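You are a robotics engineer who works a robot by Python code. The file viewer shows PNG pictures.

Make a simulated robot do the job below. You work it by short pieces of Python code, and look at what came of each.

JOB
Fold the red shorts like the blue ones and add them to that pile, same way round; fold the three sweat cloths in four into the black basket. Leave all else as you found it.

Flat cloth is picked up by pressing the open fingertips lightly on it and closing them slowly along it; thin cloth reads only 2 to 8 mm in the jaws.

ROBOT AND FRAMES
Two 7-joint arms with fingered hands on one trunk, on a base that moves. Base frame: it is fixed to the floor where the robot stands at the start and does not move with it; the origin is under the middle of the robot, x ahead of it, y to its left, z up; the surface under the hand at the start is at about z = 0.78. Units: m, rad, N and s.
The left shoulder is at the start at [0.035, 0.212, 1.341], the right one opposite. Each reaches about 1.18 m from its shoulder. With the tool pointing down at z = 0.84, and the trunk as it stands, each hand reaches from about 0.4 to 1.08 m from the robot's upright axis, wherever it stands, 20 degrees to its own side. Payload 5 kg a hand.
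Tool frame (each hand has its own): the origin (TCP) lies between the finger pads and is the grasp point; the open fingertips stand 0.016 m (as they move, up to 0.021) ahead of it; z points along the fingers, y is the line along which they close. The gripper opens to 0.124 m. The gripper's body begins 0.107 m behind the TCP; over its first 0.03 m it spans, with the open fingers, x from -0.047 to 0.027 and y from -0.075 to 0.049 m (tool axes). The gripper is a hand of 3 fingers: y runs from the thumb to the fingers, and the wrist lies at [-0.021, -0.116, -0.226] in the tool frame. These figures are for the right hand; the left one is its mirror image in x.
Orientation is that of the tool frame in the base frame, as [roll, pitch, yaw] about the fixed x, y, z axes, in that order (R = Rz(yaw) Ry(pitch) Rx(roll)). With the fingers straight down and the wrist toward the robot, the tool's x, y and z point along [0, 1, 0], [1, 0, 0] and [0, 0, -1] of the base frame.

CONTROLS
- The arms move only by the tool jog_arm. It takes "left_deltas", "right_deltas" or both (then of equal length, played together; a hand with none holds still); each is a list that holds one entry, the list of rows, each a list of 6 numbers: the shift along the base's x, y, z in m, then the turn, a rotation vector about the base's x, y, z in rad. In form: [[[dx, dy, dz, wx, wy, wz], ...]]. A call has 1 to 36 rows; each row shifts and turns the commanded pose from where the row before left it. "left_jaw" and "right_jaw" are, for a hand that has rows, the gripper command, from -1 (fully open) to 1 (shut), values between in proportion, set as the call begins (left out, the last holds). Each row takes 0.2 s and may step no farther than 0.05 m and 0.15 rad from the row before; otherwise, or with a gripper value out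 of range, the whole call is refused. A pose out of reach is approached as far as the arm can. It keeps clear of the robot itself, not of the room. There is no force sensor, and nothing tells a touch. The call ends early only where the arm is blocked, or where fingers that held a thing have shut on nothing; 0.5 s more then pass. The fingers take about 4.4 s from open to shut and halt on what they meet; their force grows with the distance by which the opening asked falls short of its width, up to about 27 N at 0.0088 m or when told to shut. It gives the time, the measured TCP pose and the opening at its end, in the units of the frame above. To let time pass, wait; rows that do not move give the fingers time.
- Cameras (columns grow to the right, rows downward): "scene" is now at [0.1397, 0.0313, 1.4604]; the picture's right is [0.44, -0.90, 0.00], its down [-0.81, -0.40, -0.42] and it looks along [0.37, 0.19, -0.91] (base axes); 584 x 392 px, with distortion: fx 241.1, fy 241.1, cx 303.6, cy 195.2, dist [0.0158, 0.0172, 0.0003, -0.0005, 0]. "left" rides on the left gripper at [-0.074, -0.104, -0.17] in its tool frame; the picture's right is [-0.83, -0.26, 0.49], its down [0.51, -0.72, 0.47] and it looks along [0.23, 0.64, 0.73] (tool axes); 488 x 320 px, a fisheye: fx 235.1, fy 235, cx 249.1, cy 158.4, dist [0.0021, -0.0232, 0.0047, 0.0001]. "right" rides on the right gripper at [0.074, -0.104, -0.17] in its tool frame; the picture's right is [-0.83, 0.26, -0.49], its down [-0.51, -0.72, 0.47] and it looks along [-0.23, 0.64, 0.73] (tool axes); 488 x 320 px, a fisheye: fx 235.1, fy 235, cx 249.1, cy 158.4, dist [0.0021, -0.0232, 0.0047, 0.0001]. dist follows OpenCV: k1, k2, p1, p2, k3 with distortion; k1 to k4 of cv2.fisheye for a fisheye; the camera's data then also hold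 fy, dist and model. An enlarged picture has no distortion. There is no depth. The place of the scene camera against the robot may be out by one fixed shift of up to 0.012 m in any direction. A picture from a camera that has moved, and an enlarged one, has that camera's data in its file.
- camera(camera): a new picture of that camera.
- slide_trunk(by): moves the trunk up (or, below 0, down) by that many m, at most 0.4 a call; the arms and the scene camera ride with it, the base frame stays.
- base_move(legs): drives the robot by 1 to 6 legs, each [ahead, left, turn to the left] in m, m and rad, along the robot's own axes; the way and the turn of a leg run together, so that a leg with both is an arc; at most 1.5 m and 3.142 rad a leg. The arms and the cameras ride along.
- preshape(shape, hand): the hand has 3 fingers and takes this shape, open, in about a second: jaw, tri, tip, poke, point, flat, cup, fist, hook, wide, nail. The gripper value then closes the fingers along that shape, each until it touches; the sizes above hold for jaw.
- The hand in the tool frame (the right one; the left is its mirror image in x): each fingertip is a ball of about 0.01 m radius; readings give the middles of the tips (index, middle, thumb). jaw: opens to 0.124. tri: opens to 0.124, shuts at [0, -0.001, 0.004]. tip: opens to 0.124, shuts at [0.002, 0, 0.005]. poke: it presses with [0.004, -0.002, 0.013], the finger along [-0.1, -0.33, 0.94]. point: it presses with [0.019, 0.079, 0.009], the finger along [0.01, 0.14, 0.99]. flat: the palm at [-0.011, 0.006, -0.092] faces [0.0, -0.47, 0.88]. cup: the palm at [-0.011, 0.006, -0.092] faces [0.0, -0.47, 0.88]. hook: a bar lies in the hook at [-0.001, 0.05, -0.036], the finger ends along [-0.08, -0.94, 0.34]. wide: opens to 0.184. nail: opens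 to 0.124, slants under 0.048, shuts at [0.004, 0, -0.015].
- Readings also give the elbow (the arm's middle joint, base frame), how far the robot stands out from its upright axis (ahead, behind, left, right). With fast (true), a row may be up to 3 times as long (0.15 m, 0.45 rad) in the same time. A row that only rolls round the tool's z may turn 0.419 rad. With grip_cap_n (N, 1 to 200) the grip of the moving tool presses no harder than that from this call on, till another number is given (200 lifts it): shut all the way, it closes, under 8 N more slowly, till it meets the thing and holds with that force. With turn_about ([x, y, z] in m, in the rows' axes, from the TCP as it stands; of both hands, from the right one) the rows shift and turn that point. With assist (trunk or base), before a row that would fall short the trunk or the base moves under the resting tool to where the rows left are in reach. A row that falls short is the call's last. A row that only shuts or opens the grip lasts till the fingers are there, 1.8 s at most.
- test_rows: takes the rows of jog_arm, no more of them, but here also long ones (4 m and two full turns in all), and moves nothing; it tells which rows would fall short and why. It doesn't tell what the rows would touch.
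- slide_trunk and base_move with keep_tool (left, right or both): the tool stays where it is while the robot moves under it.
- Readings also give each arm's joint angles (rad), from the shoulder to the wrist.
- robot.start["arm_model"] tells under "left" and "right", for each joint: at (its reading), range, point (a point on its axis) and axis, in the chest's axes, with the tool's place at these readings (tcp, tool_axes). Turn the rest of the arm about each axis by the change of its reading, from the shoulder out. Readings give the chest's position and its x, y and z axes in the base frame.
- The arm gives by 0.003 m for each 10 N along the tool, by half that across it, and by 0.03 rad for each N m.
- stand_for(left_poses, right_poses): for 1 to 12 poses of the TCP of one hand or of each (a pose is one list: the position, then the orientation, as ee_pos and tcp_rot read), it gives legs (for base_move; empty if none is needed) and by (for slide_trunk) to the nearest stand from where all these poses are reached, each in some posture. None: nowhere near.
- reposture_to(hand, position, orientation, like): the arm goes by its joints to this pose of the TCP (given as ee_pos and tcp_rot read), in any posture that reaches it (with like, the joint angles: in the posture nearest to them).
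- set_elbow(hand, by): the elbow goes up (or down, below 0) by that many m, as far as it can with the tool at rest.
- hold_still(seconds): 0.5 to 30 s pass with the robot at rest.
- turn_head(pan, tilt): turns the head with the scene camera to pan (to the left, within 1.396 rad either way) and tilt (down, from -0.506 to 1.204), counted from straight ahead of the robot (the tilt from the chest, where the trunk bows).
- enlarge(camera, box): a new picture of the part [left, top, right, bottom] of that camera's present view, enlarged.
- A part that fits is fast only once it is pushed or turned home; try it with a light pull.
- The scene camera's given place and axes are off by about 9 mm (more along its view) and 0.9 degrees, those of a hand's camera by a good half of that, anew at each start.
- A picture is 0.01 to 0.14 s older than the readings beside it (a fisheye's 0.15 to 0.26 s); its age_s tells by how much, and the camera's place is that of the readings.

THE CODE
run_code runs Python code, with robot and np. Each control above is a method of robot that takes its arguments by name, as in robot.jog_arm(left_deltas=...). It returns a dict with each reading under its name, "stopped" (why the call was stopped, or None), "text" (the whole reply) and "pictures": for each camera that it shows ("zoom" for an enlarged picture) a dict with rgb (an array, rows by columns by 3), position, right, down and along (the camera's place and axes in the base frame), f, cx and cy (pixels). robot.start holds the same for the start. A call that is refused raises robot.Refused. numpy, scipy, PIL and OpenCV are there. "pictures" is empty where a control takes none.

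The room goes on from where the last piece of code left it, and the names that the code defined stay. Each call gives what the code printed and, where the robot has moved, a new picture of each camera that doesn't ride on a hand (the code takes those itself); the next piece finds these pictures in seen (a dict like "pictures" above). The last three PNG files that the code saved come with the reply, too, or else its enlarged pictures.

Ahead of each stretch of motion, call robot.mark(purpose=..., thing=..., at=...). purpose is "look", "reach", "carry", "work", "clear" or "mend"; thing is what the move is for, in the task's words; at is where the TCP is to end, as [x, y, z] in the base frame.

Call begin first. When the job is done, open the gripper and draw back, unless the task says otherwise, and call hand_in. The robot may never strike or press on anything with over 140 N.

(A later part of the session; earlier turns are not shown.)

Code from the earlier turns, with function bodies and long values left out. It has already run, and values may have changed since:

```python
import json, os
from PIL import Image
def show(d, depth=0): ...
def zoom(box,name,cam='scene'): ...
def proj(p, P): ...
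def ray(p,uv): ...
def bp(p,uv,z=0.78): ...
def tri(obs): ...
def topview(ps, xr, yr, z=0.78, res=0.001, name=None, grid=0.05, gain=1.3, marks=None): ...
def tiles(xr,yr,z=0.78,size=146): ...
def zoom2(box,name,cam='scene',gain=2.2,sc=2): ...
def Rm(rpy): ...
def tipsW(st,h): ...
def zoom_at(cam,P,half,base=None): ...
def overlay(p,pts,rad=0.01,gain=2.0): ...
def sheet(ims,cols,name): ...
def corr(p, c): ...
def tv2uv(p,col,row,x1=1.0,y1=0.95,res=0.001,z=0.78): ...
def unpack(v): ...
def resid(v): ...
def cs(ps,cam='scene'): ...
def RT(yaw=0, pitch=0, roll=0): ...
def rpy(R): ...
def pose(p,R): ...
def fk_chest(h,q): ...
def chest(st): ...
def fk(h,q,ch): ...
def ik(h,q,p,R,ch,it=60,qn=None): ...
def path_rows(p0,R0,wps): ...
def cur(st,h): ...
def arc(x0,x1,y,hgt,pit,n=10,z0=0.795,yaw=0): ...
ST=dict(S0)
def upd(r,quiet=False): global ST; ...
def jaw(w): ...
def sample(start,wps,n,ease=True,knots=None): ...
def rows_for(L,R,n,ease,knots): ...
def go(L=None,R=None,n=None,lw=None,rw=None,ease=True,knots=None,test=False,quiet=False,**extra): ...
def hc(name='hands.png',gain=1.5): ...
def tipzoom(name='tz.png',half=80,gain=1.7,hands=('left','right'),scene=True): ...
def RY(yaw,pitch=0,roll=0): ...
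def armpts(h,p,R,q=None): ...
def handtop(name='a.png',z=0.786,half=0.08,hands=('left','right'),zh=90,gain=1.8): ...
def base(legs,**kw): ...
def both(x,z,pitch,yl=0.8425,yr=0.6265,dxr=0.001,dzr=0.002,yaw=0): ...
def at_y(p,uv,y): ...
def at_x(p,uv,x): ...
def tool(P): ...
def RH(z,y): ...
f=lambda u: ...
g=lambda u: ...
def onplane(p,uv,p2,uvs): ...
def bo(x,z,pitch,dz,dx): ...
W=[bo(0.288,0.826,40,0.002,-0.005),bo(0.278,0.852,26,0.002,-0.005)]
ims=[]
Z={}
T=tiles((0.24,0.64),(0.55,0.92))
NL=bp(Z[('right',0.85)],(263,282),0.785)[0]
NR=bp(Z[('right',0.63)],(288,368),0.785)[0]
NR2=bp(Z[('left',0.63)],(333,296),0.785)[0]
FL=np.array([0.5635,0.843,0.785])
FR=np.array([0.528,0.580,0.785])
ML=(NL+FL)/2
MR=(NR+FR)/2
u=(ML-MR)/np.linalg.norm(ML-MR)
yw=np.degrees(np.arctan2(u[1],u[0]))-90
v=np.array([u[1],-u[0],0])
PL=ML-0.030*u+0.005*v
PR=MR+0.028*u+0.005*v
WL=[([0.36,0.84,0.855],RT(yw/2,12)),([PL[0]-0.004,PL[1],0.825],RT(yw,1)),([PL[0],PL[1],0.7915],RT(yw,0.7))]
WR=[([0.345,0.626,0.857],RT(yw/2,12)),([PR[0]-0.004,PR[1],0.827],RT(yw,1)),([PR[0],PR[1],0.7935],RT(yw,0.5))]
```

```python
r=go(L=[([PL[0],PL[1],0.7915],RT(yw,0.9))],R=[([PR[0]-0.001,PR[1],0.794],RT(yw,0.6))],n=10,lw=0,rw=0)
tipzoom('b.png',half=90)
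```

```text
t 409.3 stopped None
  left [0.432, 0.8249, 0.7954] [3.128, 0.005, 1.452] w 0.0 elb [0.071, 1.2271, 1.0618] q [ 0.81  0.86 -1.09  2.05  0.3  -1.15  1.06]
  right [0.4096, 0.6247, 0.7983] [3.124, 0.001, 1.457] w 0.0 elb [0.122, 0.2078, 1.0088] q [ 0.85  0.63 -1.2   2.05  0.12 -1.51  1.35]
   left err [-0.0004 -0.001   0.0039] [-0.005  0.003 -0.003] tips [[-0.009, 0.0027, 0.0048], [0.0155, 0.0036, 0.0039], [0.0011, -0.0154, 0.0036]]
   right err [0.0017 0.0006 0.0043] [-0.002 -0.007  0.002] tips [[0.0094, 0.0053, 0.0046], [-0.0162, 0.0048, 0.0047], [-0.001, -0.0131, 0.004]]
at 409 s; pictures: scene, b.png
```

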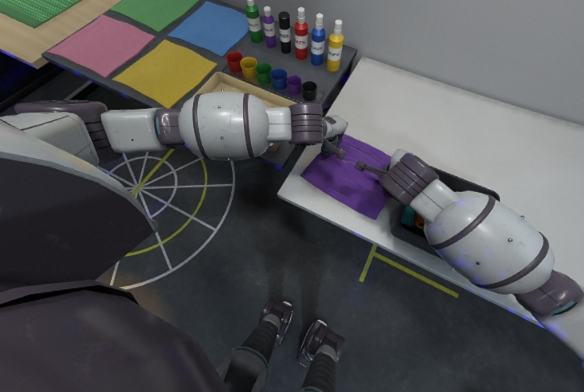

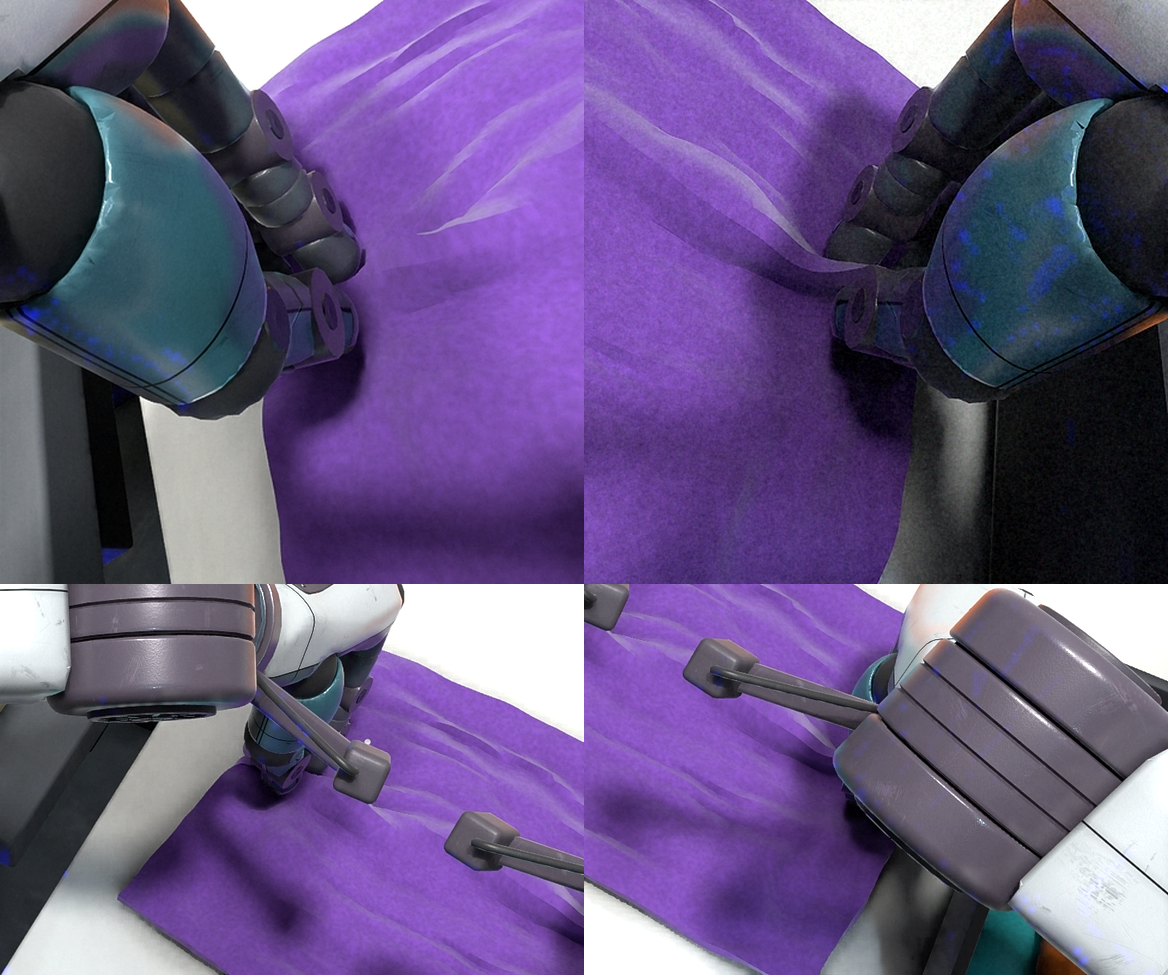

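```python
robot.mark(purpose='work',thing='purple sweat cloth',at=[0.44,0.8355,0.938])
WL=[([0.434,0.828,0.86],RT(-5.5,10)),([0.44,0.8355,0.938],RT(0,30))]
WR=[([0.414,0.6275,0.862],RT(-5.5,10)),([0.441,0.634,0.94],RT(0,30))]
r=go(L=WL,R=WR,n=13)
ps=hc(gain=1.8)
for h,P,Rr in [('left',[0.385,0.735,0.80],RT(-90,0)),('left',[0.31,0.735,0.80],RT(-90,0)),('left',[0.385,0.735,1.02],RT(-90,0)),('left',[0.41,0.33,1.0],RT(-90,0)),('left',[0.41,0.52,0.86],RT(-90,20)),('left',[0.41,0.40,0.86],RT(-90,-15)),('left',[0.33,0.40,0.86],RT(-90,-15)),('right',[0.32,0.40,0.86],RT(90,20)),('right',[0.41,0.40,0.86],RT(90,20))]:
    q,e,pts=armpts(h,P,Rr); print(h,P,np.round(q,2),round(e,4),np.round(pts[3:],2).tolist())
```

```text
t 412.4 stopped None
  left [0.44, 0.8345, 0.9365] [2.622, 0.0, 1.567] w 0.0 elb [0.0251, 1.2501, 1.0649] q [ 0.68  0.93 -1.    2.32 -0.28 -1.22  1.32]
  right [0.4426, 0.6344, 0.9397] [2.616, -0.003, 1.571] w 0.0 elb [0.13, 0.1831, 1.035] q [ 0.91  0.69 -1.27  2.26 -0.33 -1.48  1.37]
   left err [ 0.     -0.001  -0.0015] [ 0.     0.004 -0.004] tips [[-0.009, 0.0027, 0.0048], [0.0168, 0.003, 0.0039], [0.001, -0.0133, 0.0041]]
   right err [ 0.0016  0.0004 -0.0003] [ 0.003 -0.002  0.   ] tips [[0.0094, 0.0053, 0.0046], [-0.0162, 0.0048, 0.0047], [-0.001, -0.0131, 0.004]]
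left [0.385, 0.735, 0.8] [ 1.6   0.78 -1.98  1.85  1.67 -0.52 -0.71] 0.0001 [[0.23, 1.2, 1.24], [0.31, 1.1, 1.17], [0.41, 0.85, 1.03], [0.41, 0.82, 0.98]]
left [0.31, 0.735, 0.8] [ 1.54  0.85 -1.96  2.03  1.38 -0.52 -0.47] 0.0 [[0.2, 1.22, 1.23], [0.26, 1.11, 1.15], [0.33, 0.85, 1.03], [0.33, 0.82, 0.98]]
left [0.385, 0.735, 1.02] [ 1.54  0.91 -1.42  2.07  1.66 -1.   -0.51] 0.0001 [[0.19, 1.24, 1.25], [0.28, 1.12, 1.24], [0.41, 0.85, 1.25], [0.41, 0.82, 1.2]]
left [0.41, 0.33, 1.0] [ 1.5   0.06 -1.42  1.54  1.32 -1.05 -0.15] 0.0 [[0.34, 0.88, 1.19], [0.39, 0.74, 1.19], [0.43, 0.45, 1.23], [0.43, 0.41, 1.18]]
left [0.41, 0.52, 0.86] [ 1.91  0.31 -2.38  1.73  0.94  0.24  0.46] 0.0 [[0.35, 1.01, 1.35], [0.4, 0.91, 1.25], [0.43, 0.71, 1.03], [0.43, 0.66, 1.0]]
left [0.41, 0.4, 0.86] [ 1.4   0.07 -1.52  1.46  1.2  -1.16 -0.2 ] 0.0001 [[0.32, 0.88, 1.14], [0.38, 0.75, 1.12], [0.43, 0.45, 1.11], [0.43, 0.43, 1.06]]
left [0.33, 0.4, 0.86] [ 1.33  0.09 -1.52  1.65  1.08 -1.23 -0.04] 0.0 [[0.3, 0.89, 1.11], [0.34, 0.75, 1.1], [0.35, 0.45, 1.11], [0.35, 0.43, 1.06]]
right [0.32, 0.4, 0.86] [ 2.02  1.18 -2.53  1.88 -0.19  0.66  1.02] 0.0 [[0.09, 0.03, 1.35], [0.19, 0.07, 1.24], [0.34, 0.21, 1.03], [0.34, 0.26, 1.0]]
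right [0.41, 0.4, 0.86] [ 1.98  1.01 -2.5   1.66 -0.02  0.76  0.96] 0.0 [[0.16, 0.07, 1.35], [0.26, 0.09, 1.25], [0.43, 0.21, 1.03], [0.43, 0.26, 1.0]]
at 413 s; pictures: scene, hands.png
```

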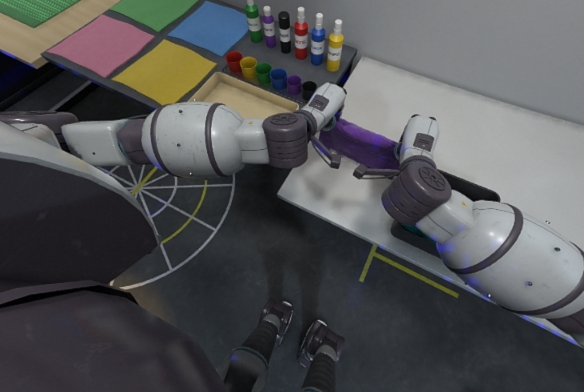

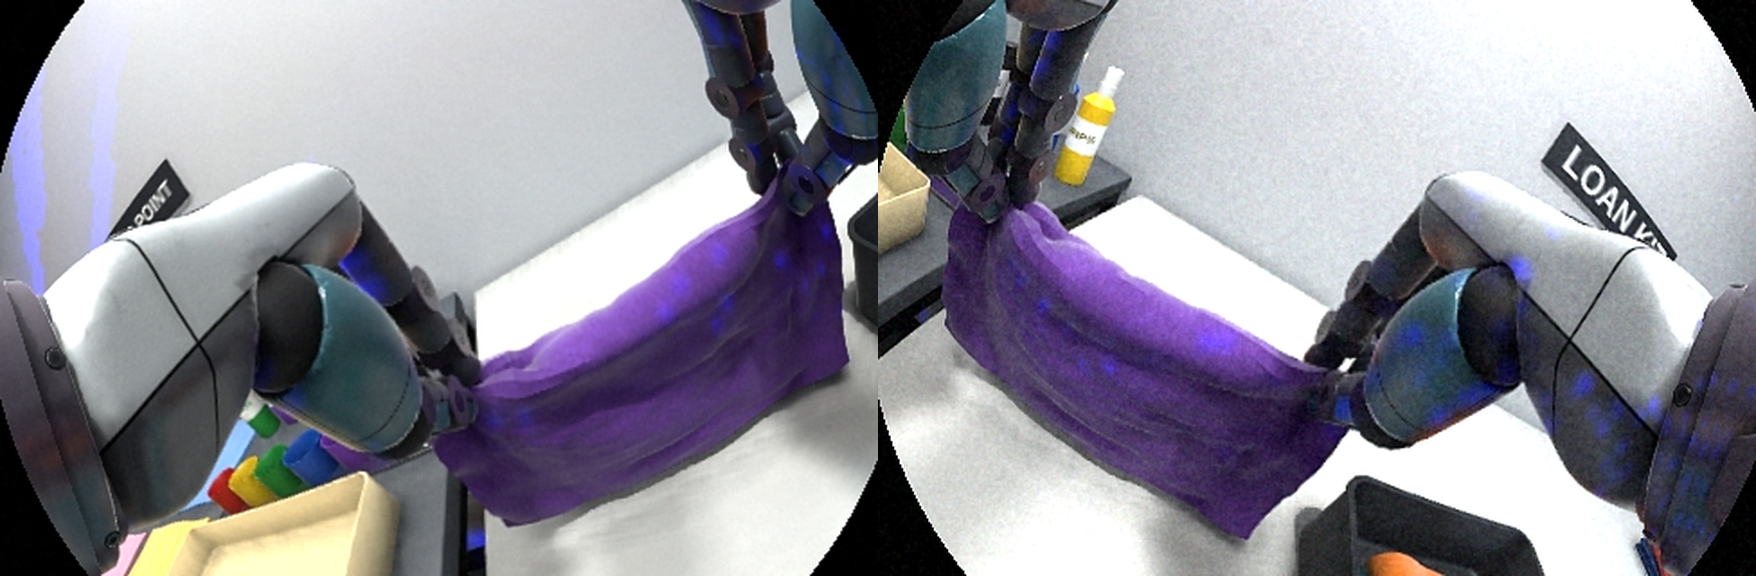

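```python
robot.mark(purpose='work',thing='purple sweat cloth',at=[0.299,0.839,0.812])
k=dict(yl=0.839,yr=0.632)
W=[both(0.432,0.919,31,**k),both(0.404,0.899,33,**k),both(0.355,0.858,38,**k),both(0.325,0.833,41,**k),both(0.299,0.812,43,**k)]
r=go(L=[w[0] for w in W],R=[w[1] for w in W],n=16)
ps=hc(gain=1.8)
T=tiles((0.22,0.55),(0.55,0.92))
topview(cs(T),(0.2,0.56),(0.52,0.94),z=0.785,res=0.0005,name='a.png',marks=np.vstack([tipsW(ST,'left'),tipsW(ST,'right')]))
```

```text
t 416.6 stopped None
  left [0.2987, 0.8379, 0.8107] [2.395, -0.004, 1.571] w 0.0 elb [-0.097, 1.251, 1.032] q [ 0.28  0.94 -1.14  2.22 -1.11 -1.19  1.75]
  right [0.3009, 0.6319, 0.8144] [2.389, 0.001, 1.577] w 0.0 elb [0.0192, 0.176, 0.9778] q [ 0.62  0.71 -1.53  2.16 -1.03 -1.48  1.66]
   left err [-0.0003 -0.0011 -0.0013] [0.004 0.004 0.   ] tips [[-0.009, 0.0027, 0.0048], [0.017, 0.0031, 0.0057], [0.001, -0.0133, 0.0041]]
   right err [ 0.0009 -0.0001  0.0004] [-0.001 -0.002  0.006] tips [[0.0094, 0.0053, 0.0046], [-0.0162, 0.0048, 0.0047], [-0.0014, -0.0119, 0.004]]
at 417 s; pictures: scene, hands.png, a.png
```

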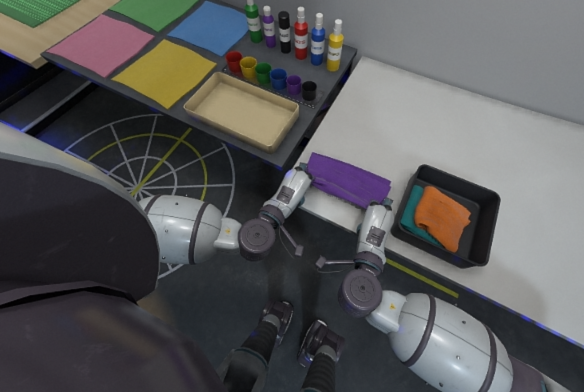

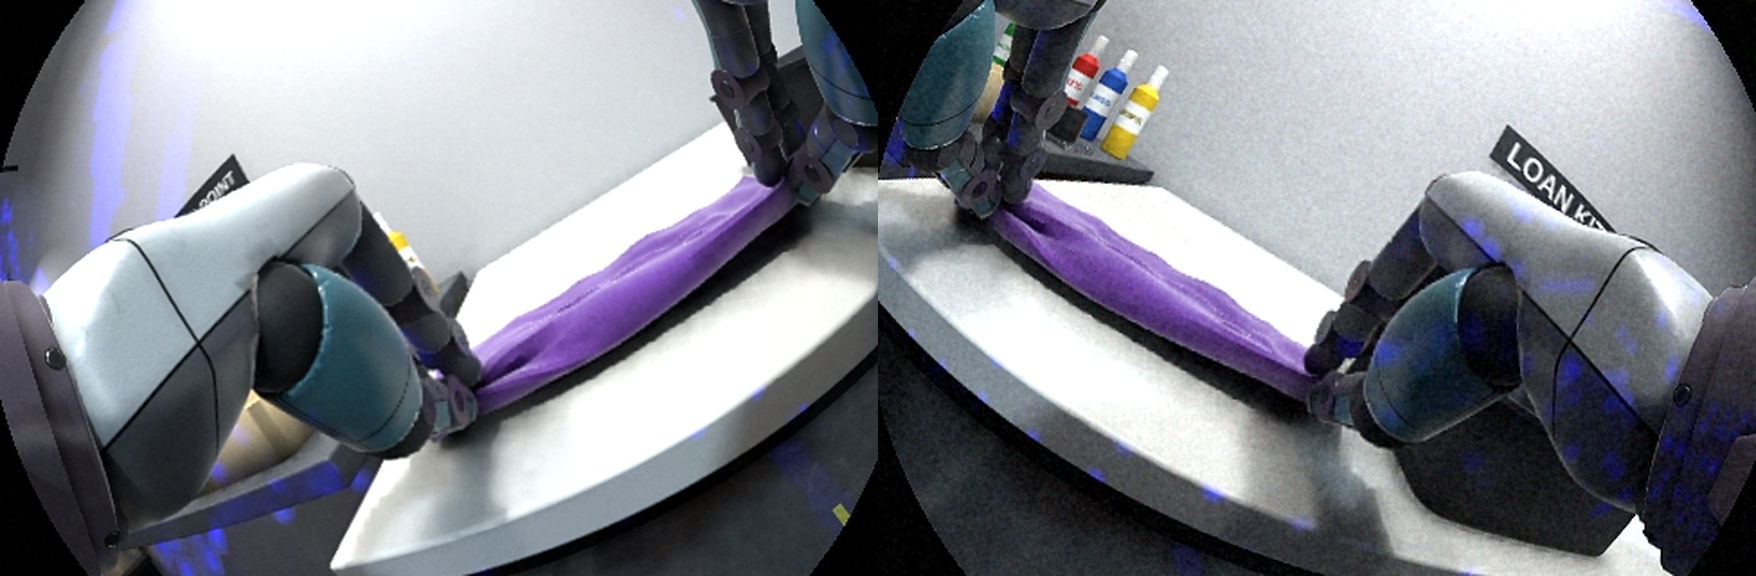

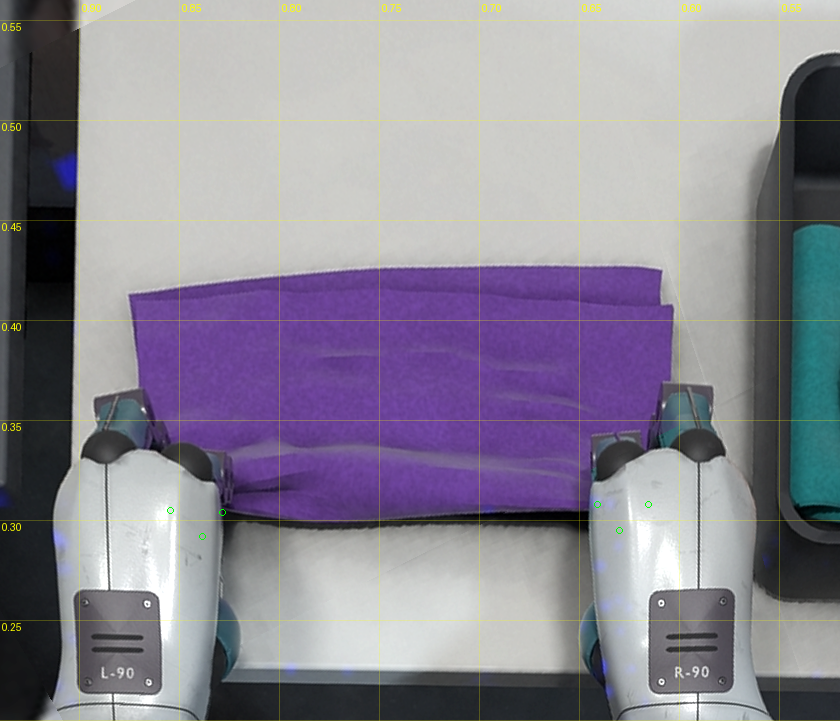

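```python
robot.mark(purpose='clear',thing='purple sweat cloth',at=[0.275,0.839,0.848])
W=[both(0.297,0.8145,43,**k)]
r=go(L=[w[0] for w in W],R=[w[1] for w in W],n=5,lw=0.03,rw=0.03,quiet=True)
W=[both(0.280,0.826,39,**k),both(0.275,0.848,22,**k)]
r=go(L=[w[0] for w in W],R=[w[1] for w in W],n=6)
ims=[];Z={}
for h,P in [('right',[0.32,0.865,0.795]),('left',[0.32,0.605,0.795]),('left',[0.34,0.865,0.795]),('right',[0.34,0.605,0.795])]:
    p=cs(zoom_at(h,np.array(P),55),h); Z[(h,P[1])]=p
    ims.append(Image.fromarray(np.clip(p['rgb']*1.8,0,255).astype(np.uint8)))
sheet(ims,2,'b.png')
T=tiles((0.22,0.55),(0.55,0.92))
topview(cs(T),(0.2,0.56),(0.52,0.94),z=0.785,res=0.0005,name='a.png',marks=np.vstack([tipsW(ST,'left'),tipsW(ST,'right')]))
```

```text
t 420.1 stopped None
  left [0.2748, 0.8383, 0.8461] [2.761, -0.003, 1.569] w 0.0309 elb [-0.0682, 1.2731, 1.064] q [ 0.38  1.01 -1.09  2.44 -0.5  -1.28  1.44]
  right [0.2781, 0.632, 0.8497] [2.752, 0.003, 1.571] w 0.0315 elb [0.0408, 0.171, 0.9911] q [ 0.67  0.72 -1.42  2.38 -0.53 -1.58  1.43]
   left err [-0.0002 -0.0007 -0.0019] [ 0.003  0.003 -0.002] tips [[-0.0093, 0.025, 0.0046], [0.0158, 0.0248, 0.0048], [0.0, -0.0252, 0.003]]
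   right err [ 0.0021  0.     -0.0003] [-0.003 -0.006  0.   ] tips [[0.0086, 0.0253, 0.0052], [-0.0159, 0.0249, 0.005], [0.0, -0.0262, 0.0021]]
at 420 s; pictures: scene, b.png, a.png
```

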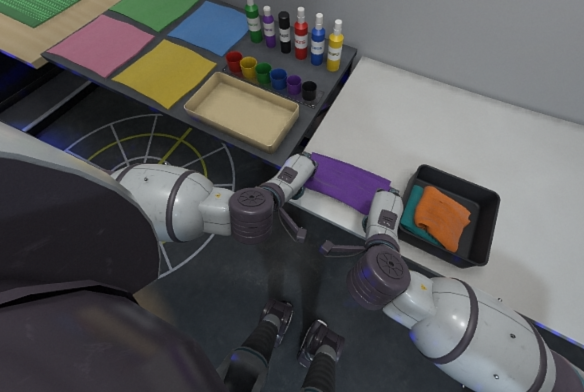

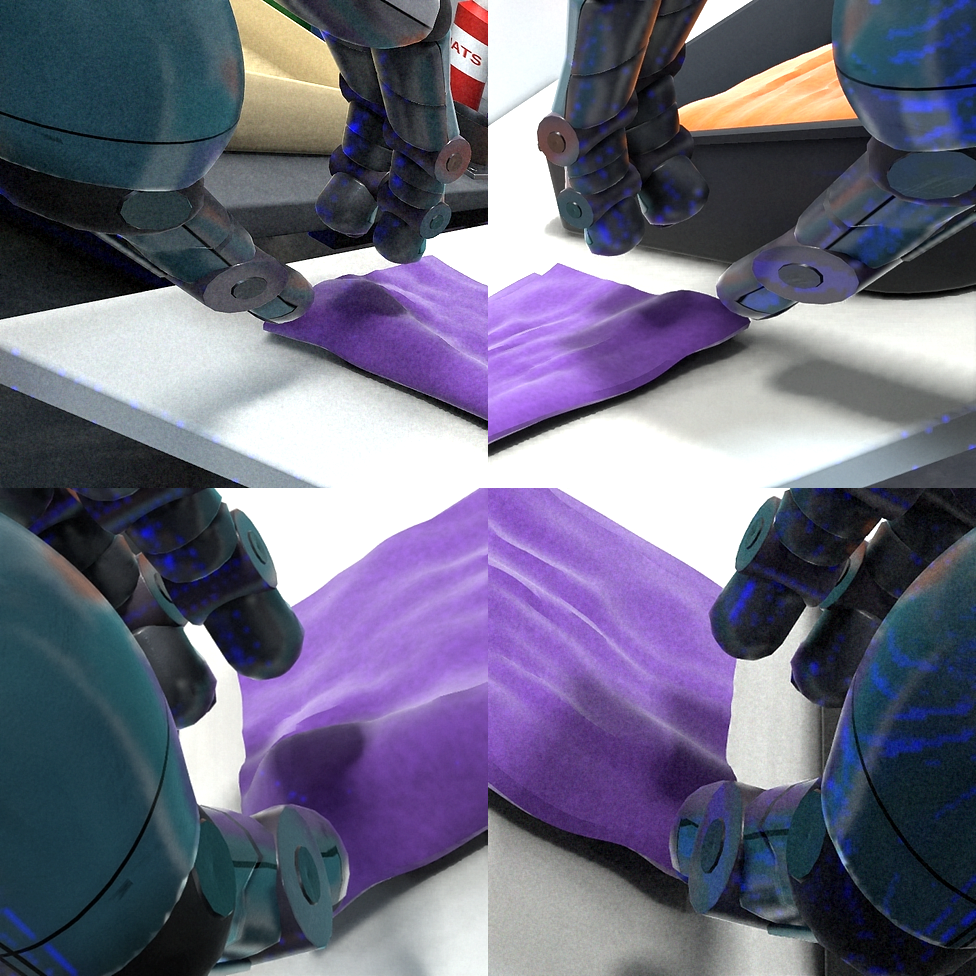

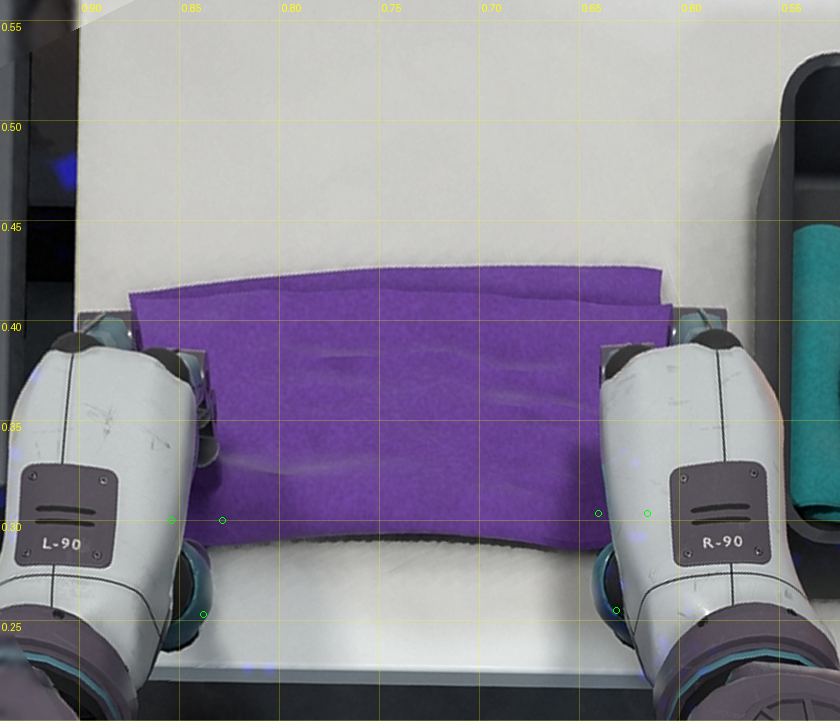

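```python
robot.mark(purpose='work',thing='purple sweat cloth',at=[0.298,0.63,0.8])
WL=[([0.286,0.841,0.835],RT(0,3)),([0.289,0.843,0.815],RT(0,-5)),([0.286,0.843,0.7985],RT(0,-5))]
WR=[([0.283,0.631,0.837],RT(0,3)),([0.284,0.630,0.817],RT(0,-5)),([0.297,0.630,0.8005],RT(0,-5))]
r=go(L=WL,R=WR,n=10)
T=tiles((0.22,0.55),(0.55,0.92))
topview(cs(T),(0.2,0.56),(0.52,0.94),z=0.785,res=0.0005,name='a.png',marks=np.vstack([tipsW(ST,'left'),tipsW(ST,'right')]))
Zb=cs(zoom_at('scene',np.array([0.36,0.45,0.82]),49)); Image.fromarray(np.clip(Zb['rgb']*1.7,0,255).astype(np.uint8)).resize((1168,782),Image.LANCZOS).save('b.png')
```

```text
t 422.6 stopped None
  left [0.2863, 0.8423, 0.7999] [-3.058, 0.003, 1.571] w 0.0309 elb [-0.0079, 1.2599, 1.0629] q [ 0.58  0.96 -1.03  2.32  0.2  -1.35  1.22]
  right [0.2983, 0.6301, 0.8015] [-3.058, 0.003, 1.571] w 0.0306 elb [0.08, 0.185, 1.0002] q [ 0.75  0.68 -1.22  2.25  0.14 -1.58  1.3 ]
   left err [ 0.0003 -0.0007  0.0014] [-0.003 -0.004  0.   ] tips [[-0.0092, 0.0241, 0.0051], [0.0167, 0.0242, 0.0049], [-0.0005, -0.027, 0.0032]]
   right err [0.0013 0.0001 0.001 ] [-0.003 -0.004  0.   ] tips [[0.0072, 0.0231, 0.0052], [-0.0156, 0.0227, 0.0041], [0.0, -0.0262, 0.0021]]
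at 423 s; pictures: scene, a.png, b.png
```

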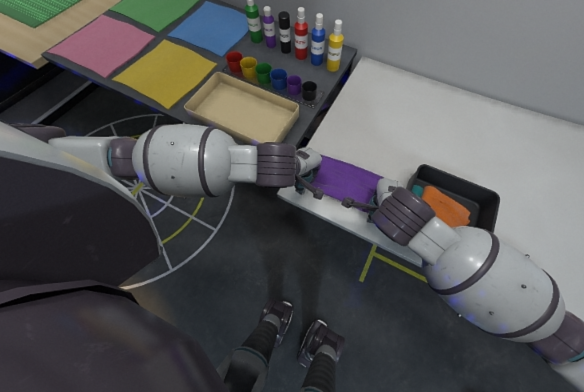

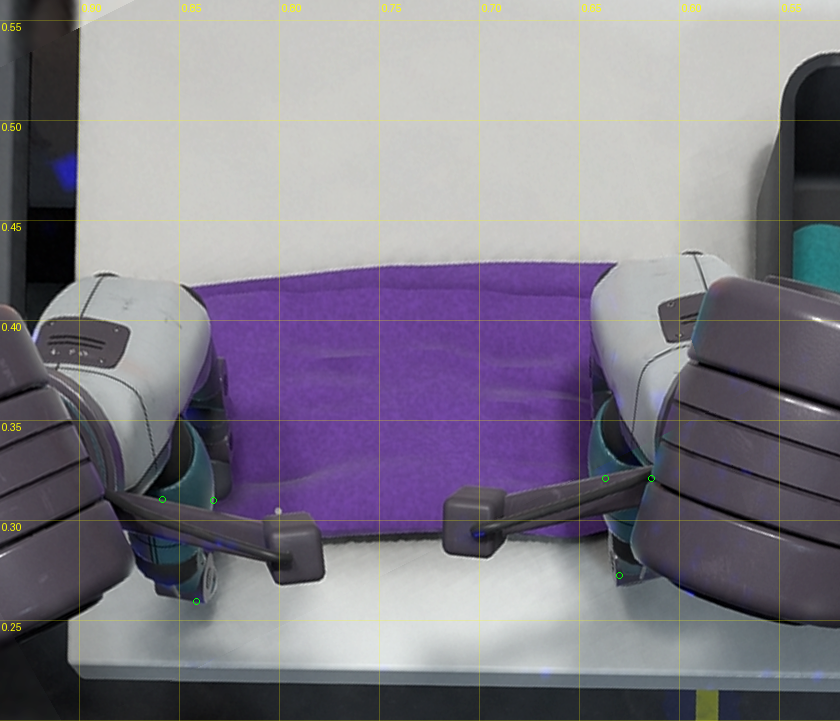

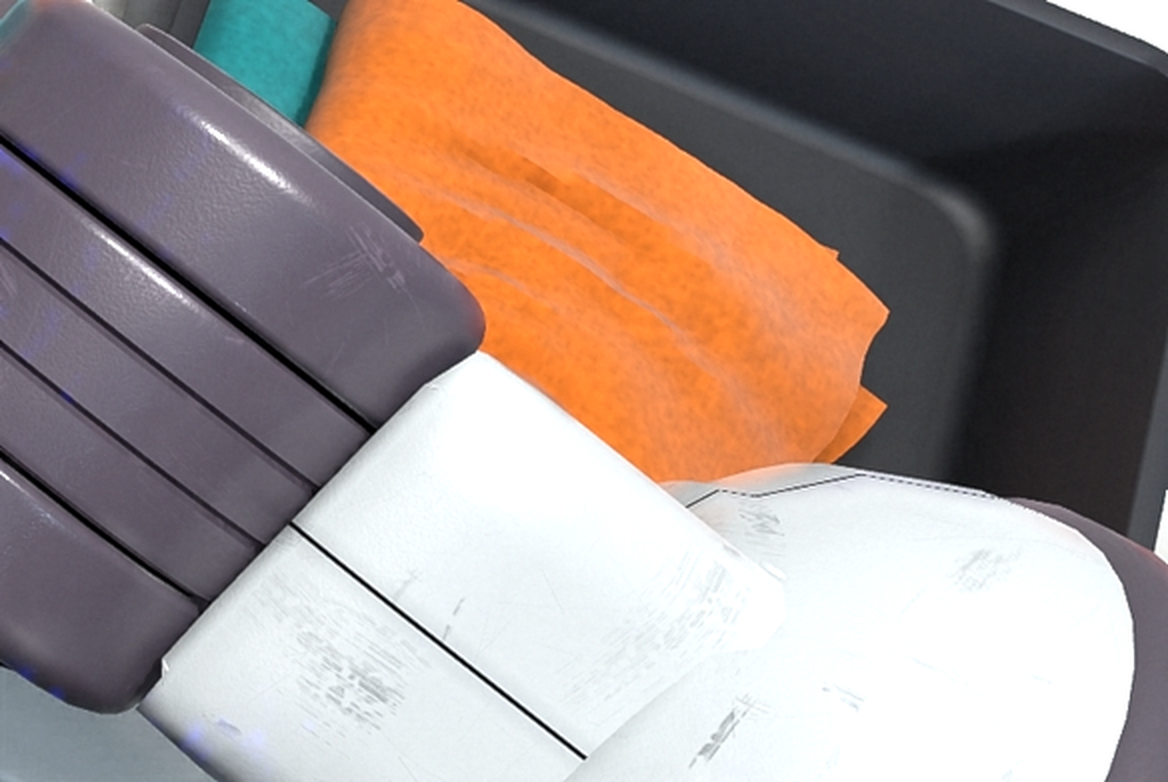

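```python
robot.mark(purpose='reach',thing='purple sweat cloth',at=[0.31,0.739,0.835])
WL=[([0.30,0.845,0.835],RT(-4,-4)),([0.375,0.81,0.865],RT(-45,0,-2)),([0.397,0.77,0.85],RT(-80,0,-4)),([0.395,0.74,0.832],RT(-90,0.7,-4))]
WR=[([0.297,0.631,0.835],RT(4,-4)),([0.298,0.665,0.865],RT(45,0,-2)),([0.305,0.71,0.85],RT(80,0,-4)),([0.31,0.739,0.834],RT(90,0.5,-4))]
print('left z',WL[-1][1][:,2],'right z',WR[-1][1][:,2])
go(L=WL,R=WR,n=20,test=True)
```

```text
left z [-0.0698 -0.0122 -0.9975] right z [ 0.0698  0.0087 -0.9975]
TEST 0.014 0.127 every row is in reach
left fingertips at the last pose, as now bent (base frame): [[0.385, 0.716, 0.826], [0.41, 0.716, 0.825], [0.395, 0.766, 0.827]]
right fingertips at the last pose, as now bent (base frame): [[0.303, 0.763, 0.828], [0.327, 0.763, 0.831], [0.311, 0.714, 0.83]]
at 423 s; pictures: scene
```

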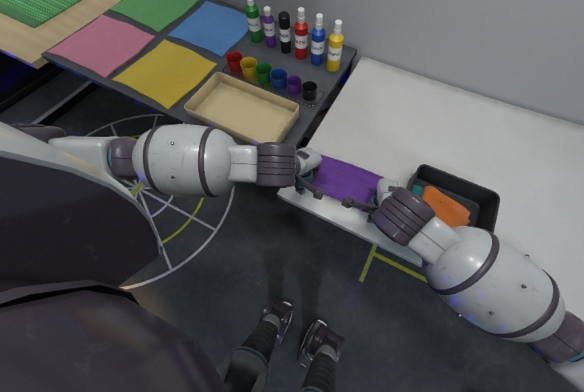

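```python
WL[-1]=([0.395,0.74,0.832],RT(-90,0.7,-3)); WR[-1]=([0.31,0.739,0.834],RT(90,0.5,-3))
r=go(L=WL,R=WR,n=20,lw=0.055,rw=0.055)
ps=hc(gain=1.8)
T=tiles((0.22,0.55),(0.55,0.92))
topview(cs(T),(0.2,0.56),(0.52,0.94),z=0.786,res=0.0005,name='a.png',marks=np.vstack([tipsW(ST,'left'),tipsW(ST,'right')]))
topview(cs(ps['left'],'left'),(0.24,0.48),(0.56,0.92),z=0.786,res=0.0005,name='b.png',gain=1.7,marks=np.vstack([tipsW(ST,'left'),tipsW(ST,'right')]))
topview(cs(ps['right'],'right'),(0.24,0.48),(0.56,0.92),z=0.786,res=0.0005,name='c.png',gain=1.9,marks=np.vstack([tipsW(ST,'left'),tipsW(ST,'right')]))
sheet([Image.open(n).copy() for n in('b.png','c.png')],2,'b.png'); os.remove('c.png')
```

```text
t 427.1 stopped None
  left [0.3952, 0.7392, 0.8302] [3.129, 0.058, -0.007] w 0.0561 elb [0.157, 1.2019, 1.107] q [ 1.1   0.79 -1.24  1.83  1.51 -1.   -0.74]
  right [0.3121, 0.7398, 0.8336] [3.131, 0.057, -3.141] w 0.0564 elb [0.218, 0.1952, 1.118] q [ 1.24  0.66 -1.55  2.04  1.08 -0.83 -0.22]
   left err [ 0.0002 -0.0008 -0.0018] [-0.     0.006 -0.006] tips [[-0.0099, 0.0373, 0.005], [0.0153, 0.0372, 0.0059], [-0.0002, -0.0388, 0.0033]]
   right err [ 0.0021  0.0008 -0.0004] [ 0.002 -0.005  0.001] tips [[0.0074, 0.0375, 0.0054], [-0.0167, 0.0379, 0.0051], [0.0005, -0.0393, 0.0028]]
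at 427 s; pictures: scene, hands.png, a.png, b.png
```

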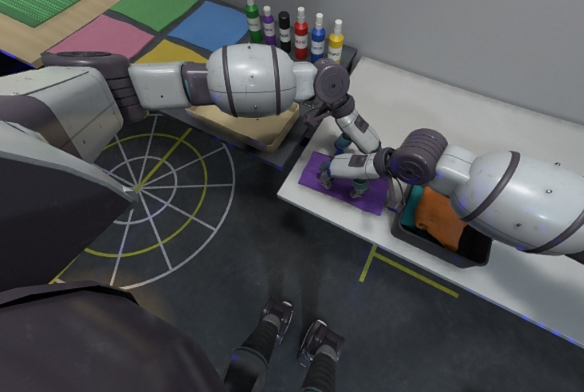

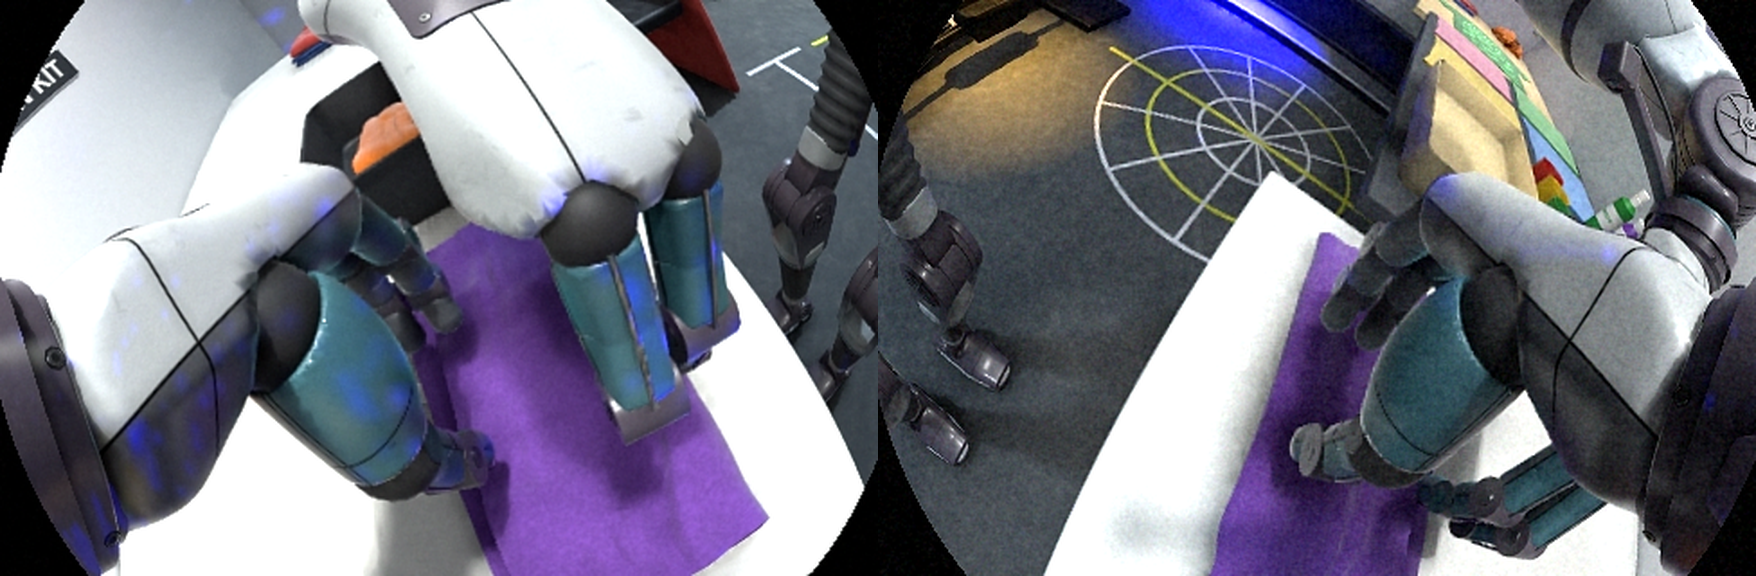

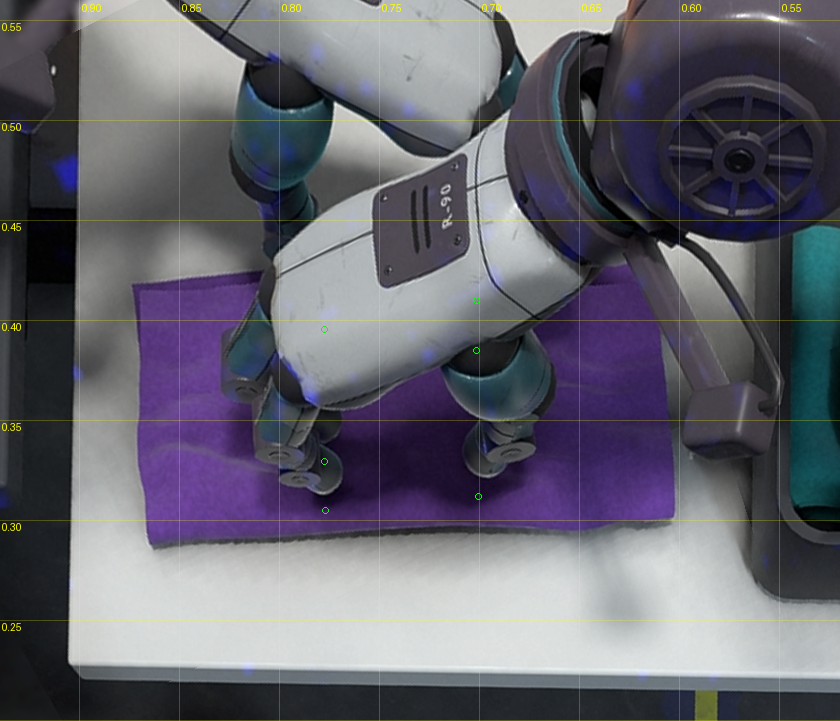

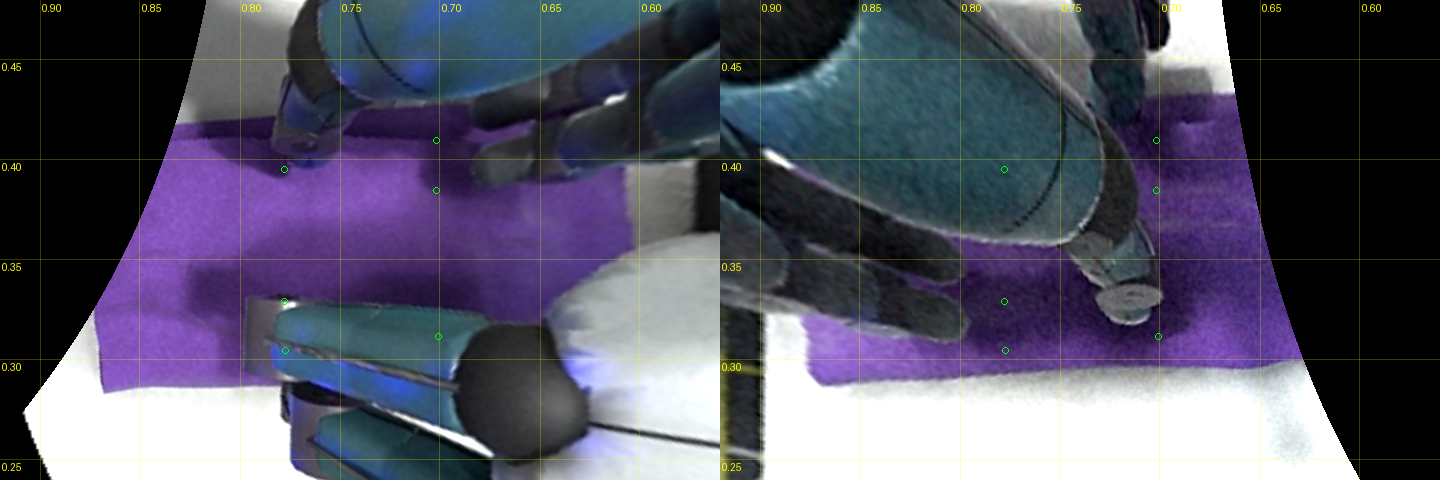

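```python
robot.mark(purpose='reach',thing='purple sweat cloth',at=[0.314,0.736,0.797])
RLf=RT(-90,0.9,-3); RRf=RT(90,0.7,-3)
r=go(L=[([0.395,0.7425,0.7945],RLf)],R=[([0.313,0.736,0.796],RRf)],n=6)
dl=ST['left_ee_pos'][2]-0.7945; dr=ST['right_ee_pos'][2]-0.796
print(dl,dr,tipsW(ST,'left'),tipsW(ST,'right'))
```

```text
t 428.7 stopped None
  left [0.3947, 0.7409, 0.7971] [3.13, 0.054, -0.006] w 0.0564 elb [0.153, 1.1971, 1.0961] q [ 1.07  0.78 -1.26  1.78  1.5  -0.96 -0.79]
  right [0.3139, 0.7371, 0.7999] [3.124, 0.052, 3.141] w 0.0567 elb [0.2101, 0.1971, 1.105] q [ 1.21  0.66 -1.56  1.98  1.07 -0.78 -0.27]
   left err [-0.0003 -0.0016  0.0026] [ 0.004  0.002 -0.005] tips [[-0.0099, 0.0373, 0.005], [0.0153, 0.0372, 0.0059], [-0.0002, -0.0388, 0.0033]]
   right err [0.0009 0.0011 0.0039] [0.005 0.    0.   ] tips [[0.0079, 0.0375, 0.0046], [-0.0161, 0.0374, 0.0047], [-0.002, -0.038, 0.0024]]
0.0026000000000000467 0.0039000000000000146 [[0.3843 0.7036 0.7931]
 [0.4095 0.7035 0.7908]
 [0.3945 0.7797 0.7934]] [[0.3062 0.7747 0.7956]
 [0.3302 0.7746 0.7967]
 [0.316  0.6991 0.7969]]
at 429 s; pictures: scene
```

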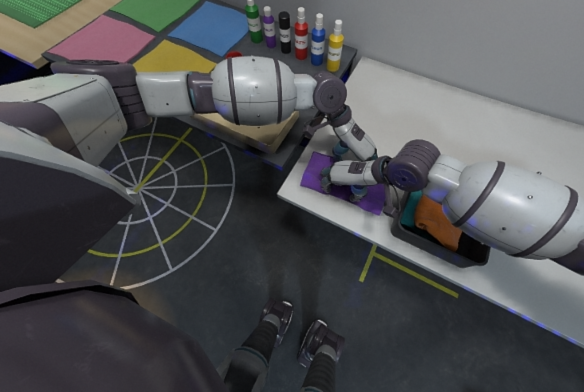

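```python
r=go(L=[([0.395,0.7385,0.7945],RT(-90,1.2,-3))],R=[([0.313,0.741,0.797],RRf)],n=12,lw=0,rw=0)
ps=hc(gain=2.0)
T=tiles((0.22,0.55),(0.55,0.92))
topview(cs(T),(0.2,0.56),(0.52,0.94),z=0.786,res=0.0005,name='a.png',marks=np.vstack([tipsW(ST,'left'),tipsW(ST,'right')]))
tipzoom('b.png',half=70,gain=2.4,scene=False)
```

```text
t 434.2 stopped None
  left [0.3944, 0.7378, 0.7976] [3.124, 0.05, -0.004] w 0.0 elb [0.1531, 1.1961, 1.095] q [ 1.07  0.78 -1.25  1.79  1.49 -0.96 -0.79]
  right [0.3146, 0.7417, 0.8004] [3.129, 0.056, -3.141] w 0.0021 elb [0.2132, 0.2018, 1.103] q [ 1.21  0.65 -1.56  1.98  1.06 -0.78 -0.26]
   left err [-0.0006 -0.0007  0.0031] [ 0.003 -0.002 -0.003] tips [[-0.0089, 0.0037, 0.0051], [0.0171, 0.0007, 0.0037], [-0.0011, -0.0199, 0.0033]]
   right err [0.0016 0.0007 0.0034] [ 0.    -0.004  0.001] tips [[0.0059, 0.0073, 0.0038], [-0.0161, 0.008, 0.0046], [-0.0032, -0.0161, 0.0036]]
at 434 s; pictures: scene, hands.png, a.png, b.png
```

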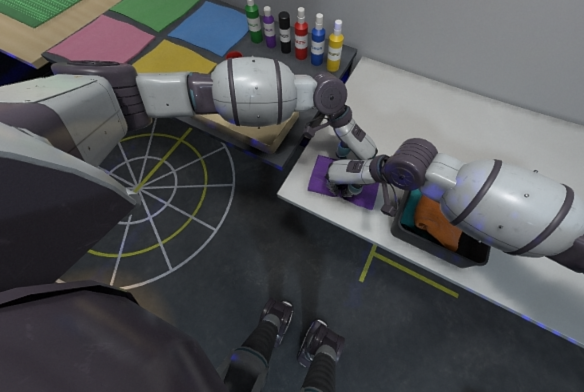

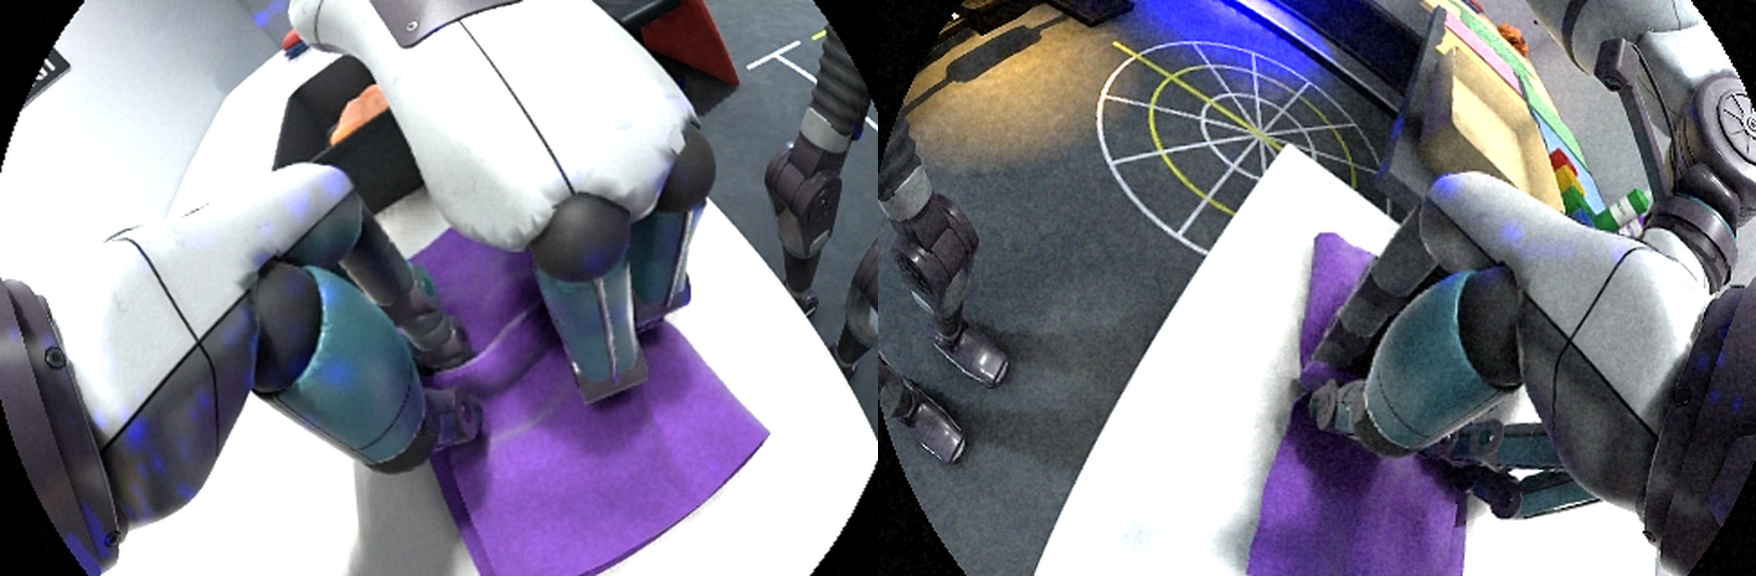

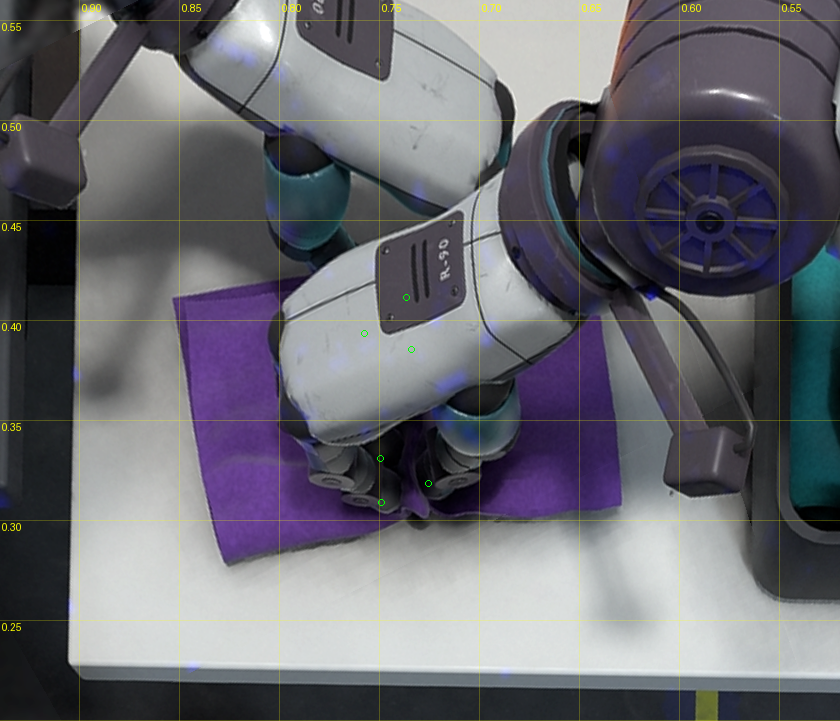

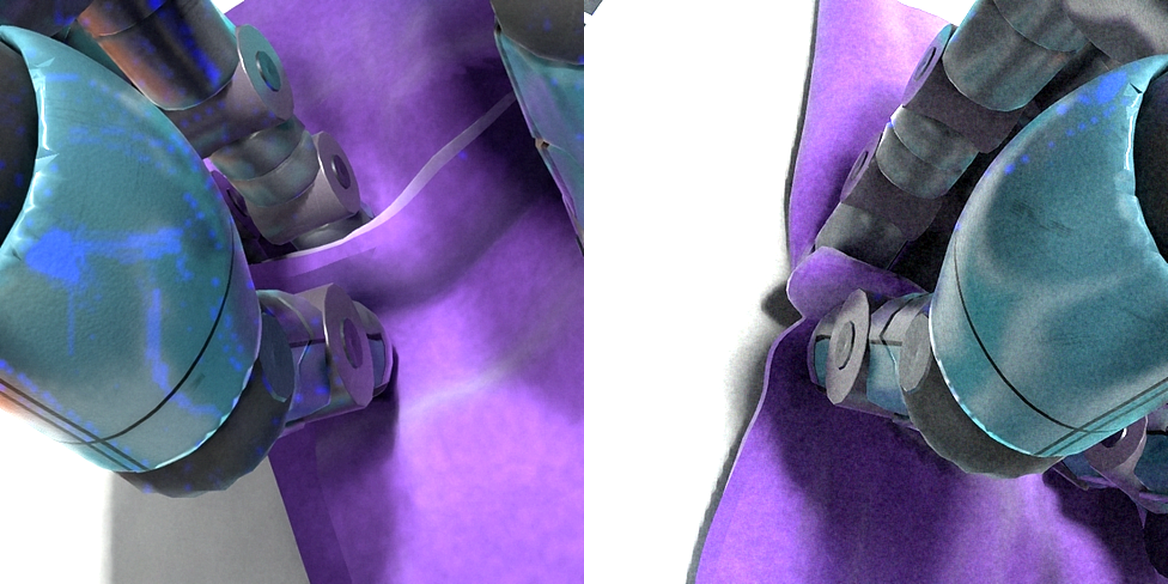

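```python
robot.mark(purpose='work',thing='purple sweat cloth',at=[0.322,0.715,0.97])
def pair(x,y,z,th,dy=-0.008,sp=0.081):
    # right TCP at x,y,z ; both hands lean their tips toward +y by th deg
    return (np.array([x+sp,y+dy,z-0.0025]),RT(-90,-th,-3)),(np.array([x,y,z]),RT(90,th,-3))
W=[pair(0.314,0.741,0.87,0,dy=-0.005),pair(0.317,0.735,0.935,0),pair(0.322,0.71,0.972,2)]
r=go(L=[w[0] for w in W],R=[w[1] for w in W],n=13)
ps=hc(gain=2.0)
p=cs(zoom_at('scene',np.array([0.36,0.70,0.90]),70)); Image.fromarray(np.clip(p['rgb']*1.9,0,255).astype(np.uint8)).resize((1168,782)).save('b.png')
```

```text
t 437.3 stopped None
  left [0.4026, 0.7013, 0.968] [-3.105, 0.057, -0.002] w 0.0 elb [0.209, 1.1861, 1.155] q [ 1.29  0.75 -1.2   1.95  1.52 -1.18 -0.5 ]
  right [0.3232, 0.71, 0.9721] [3.107, 0.049, -3.14] w 0.0021 elb [0.224, 0.1579, 1.185] q [ 1.39  0.76 -1.42  2.19  1.31 -0.94 -0.22]
   left err [-0.0004 -0.0007 -0.0015] [ 0.002  0.005 -0.004] tips [[-0.0089, 0.0037, 0.0051], [0.0171, 0.0007, 0.0037], [-0.0011, -0.0199, 0.0033]]
   right err [0.0012 0.     0.0001] [-0.     0.003  0.003] tips [[0.004, 0.0088, 0.0039], [-0.0161, 0.008, 0.0046], [-0.0034, -0.0145, 0.0027]]
at 438 s; pictures: scene, hands.png, b.png
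```

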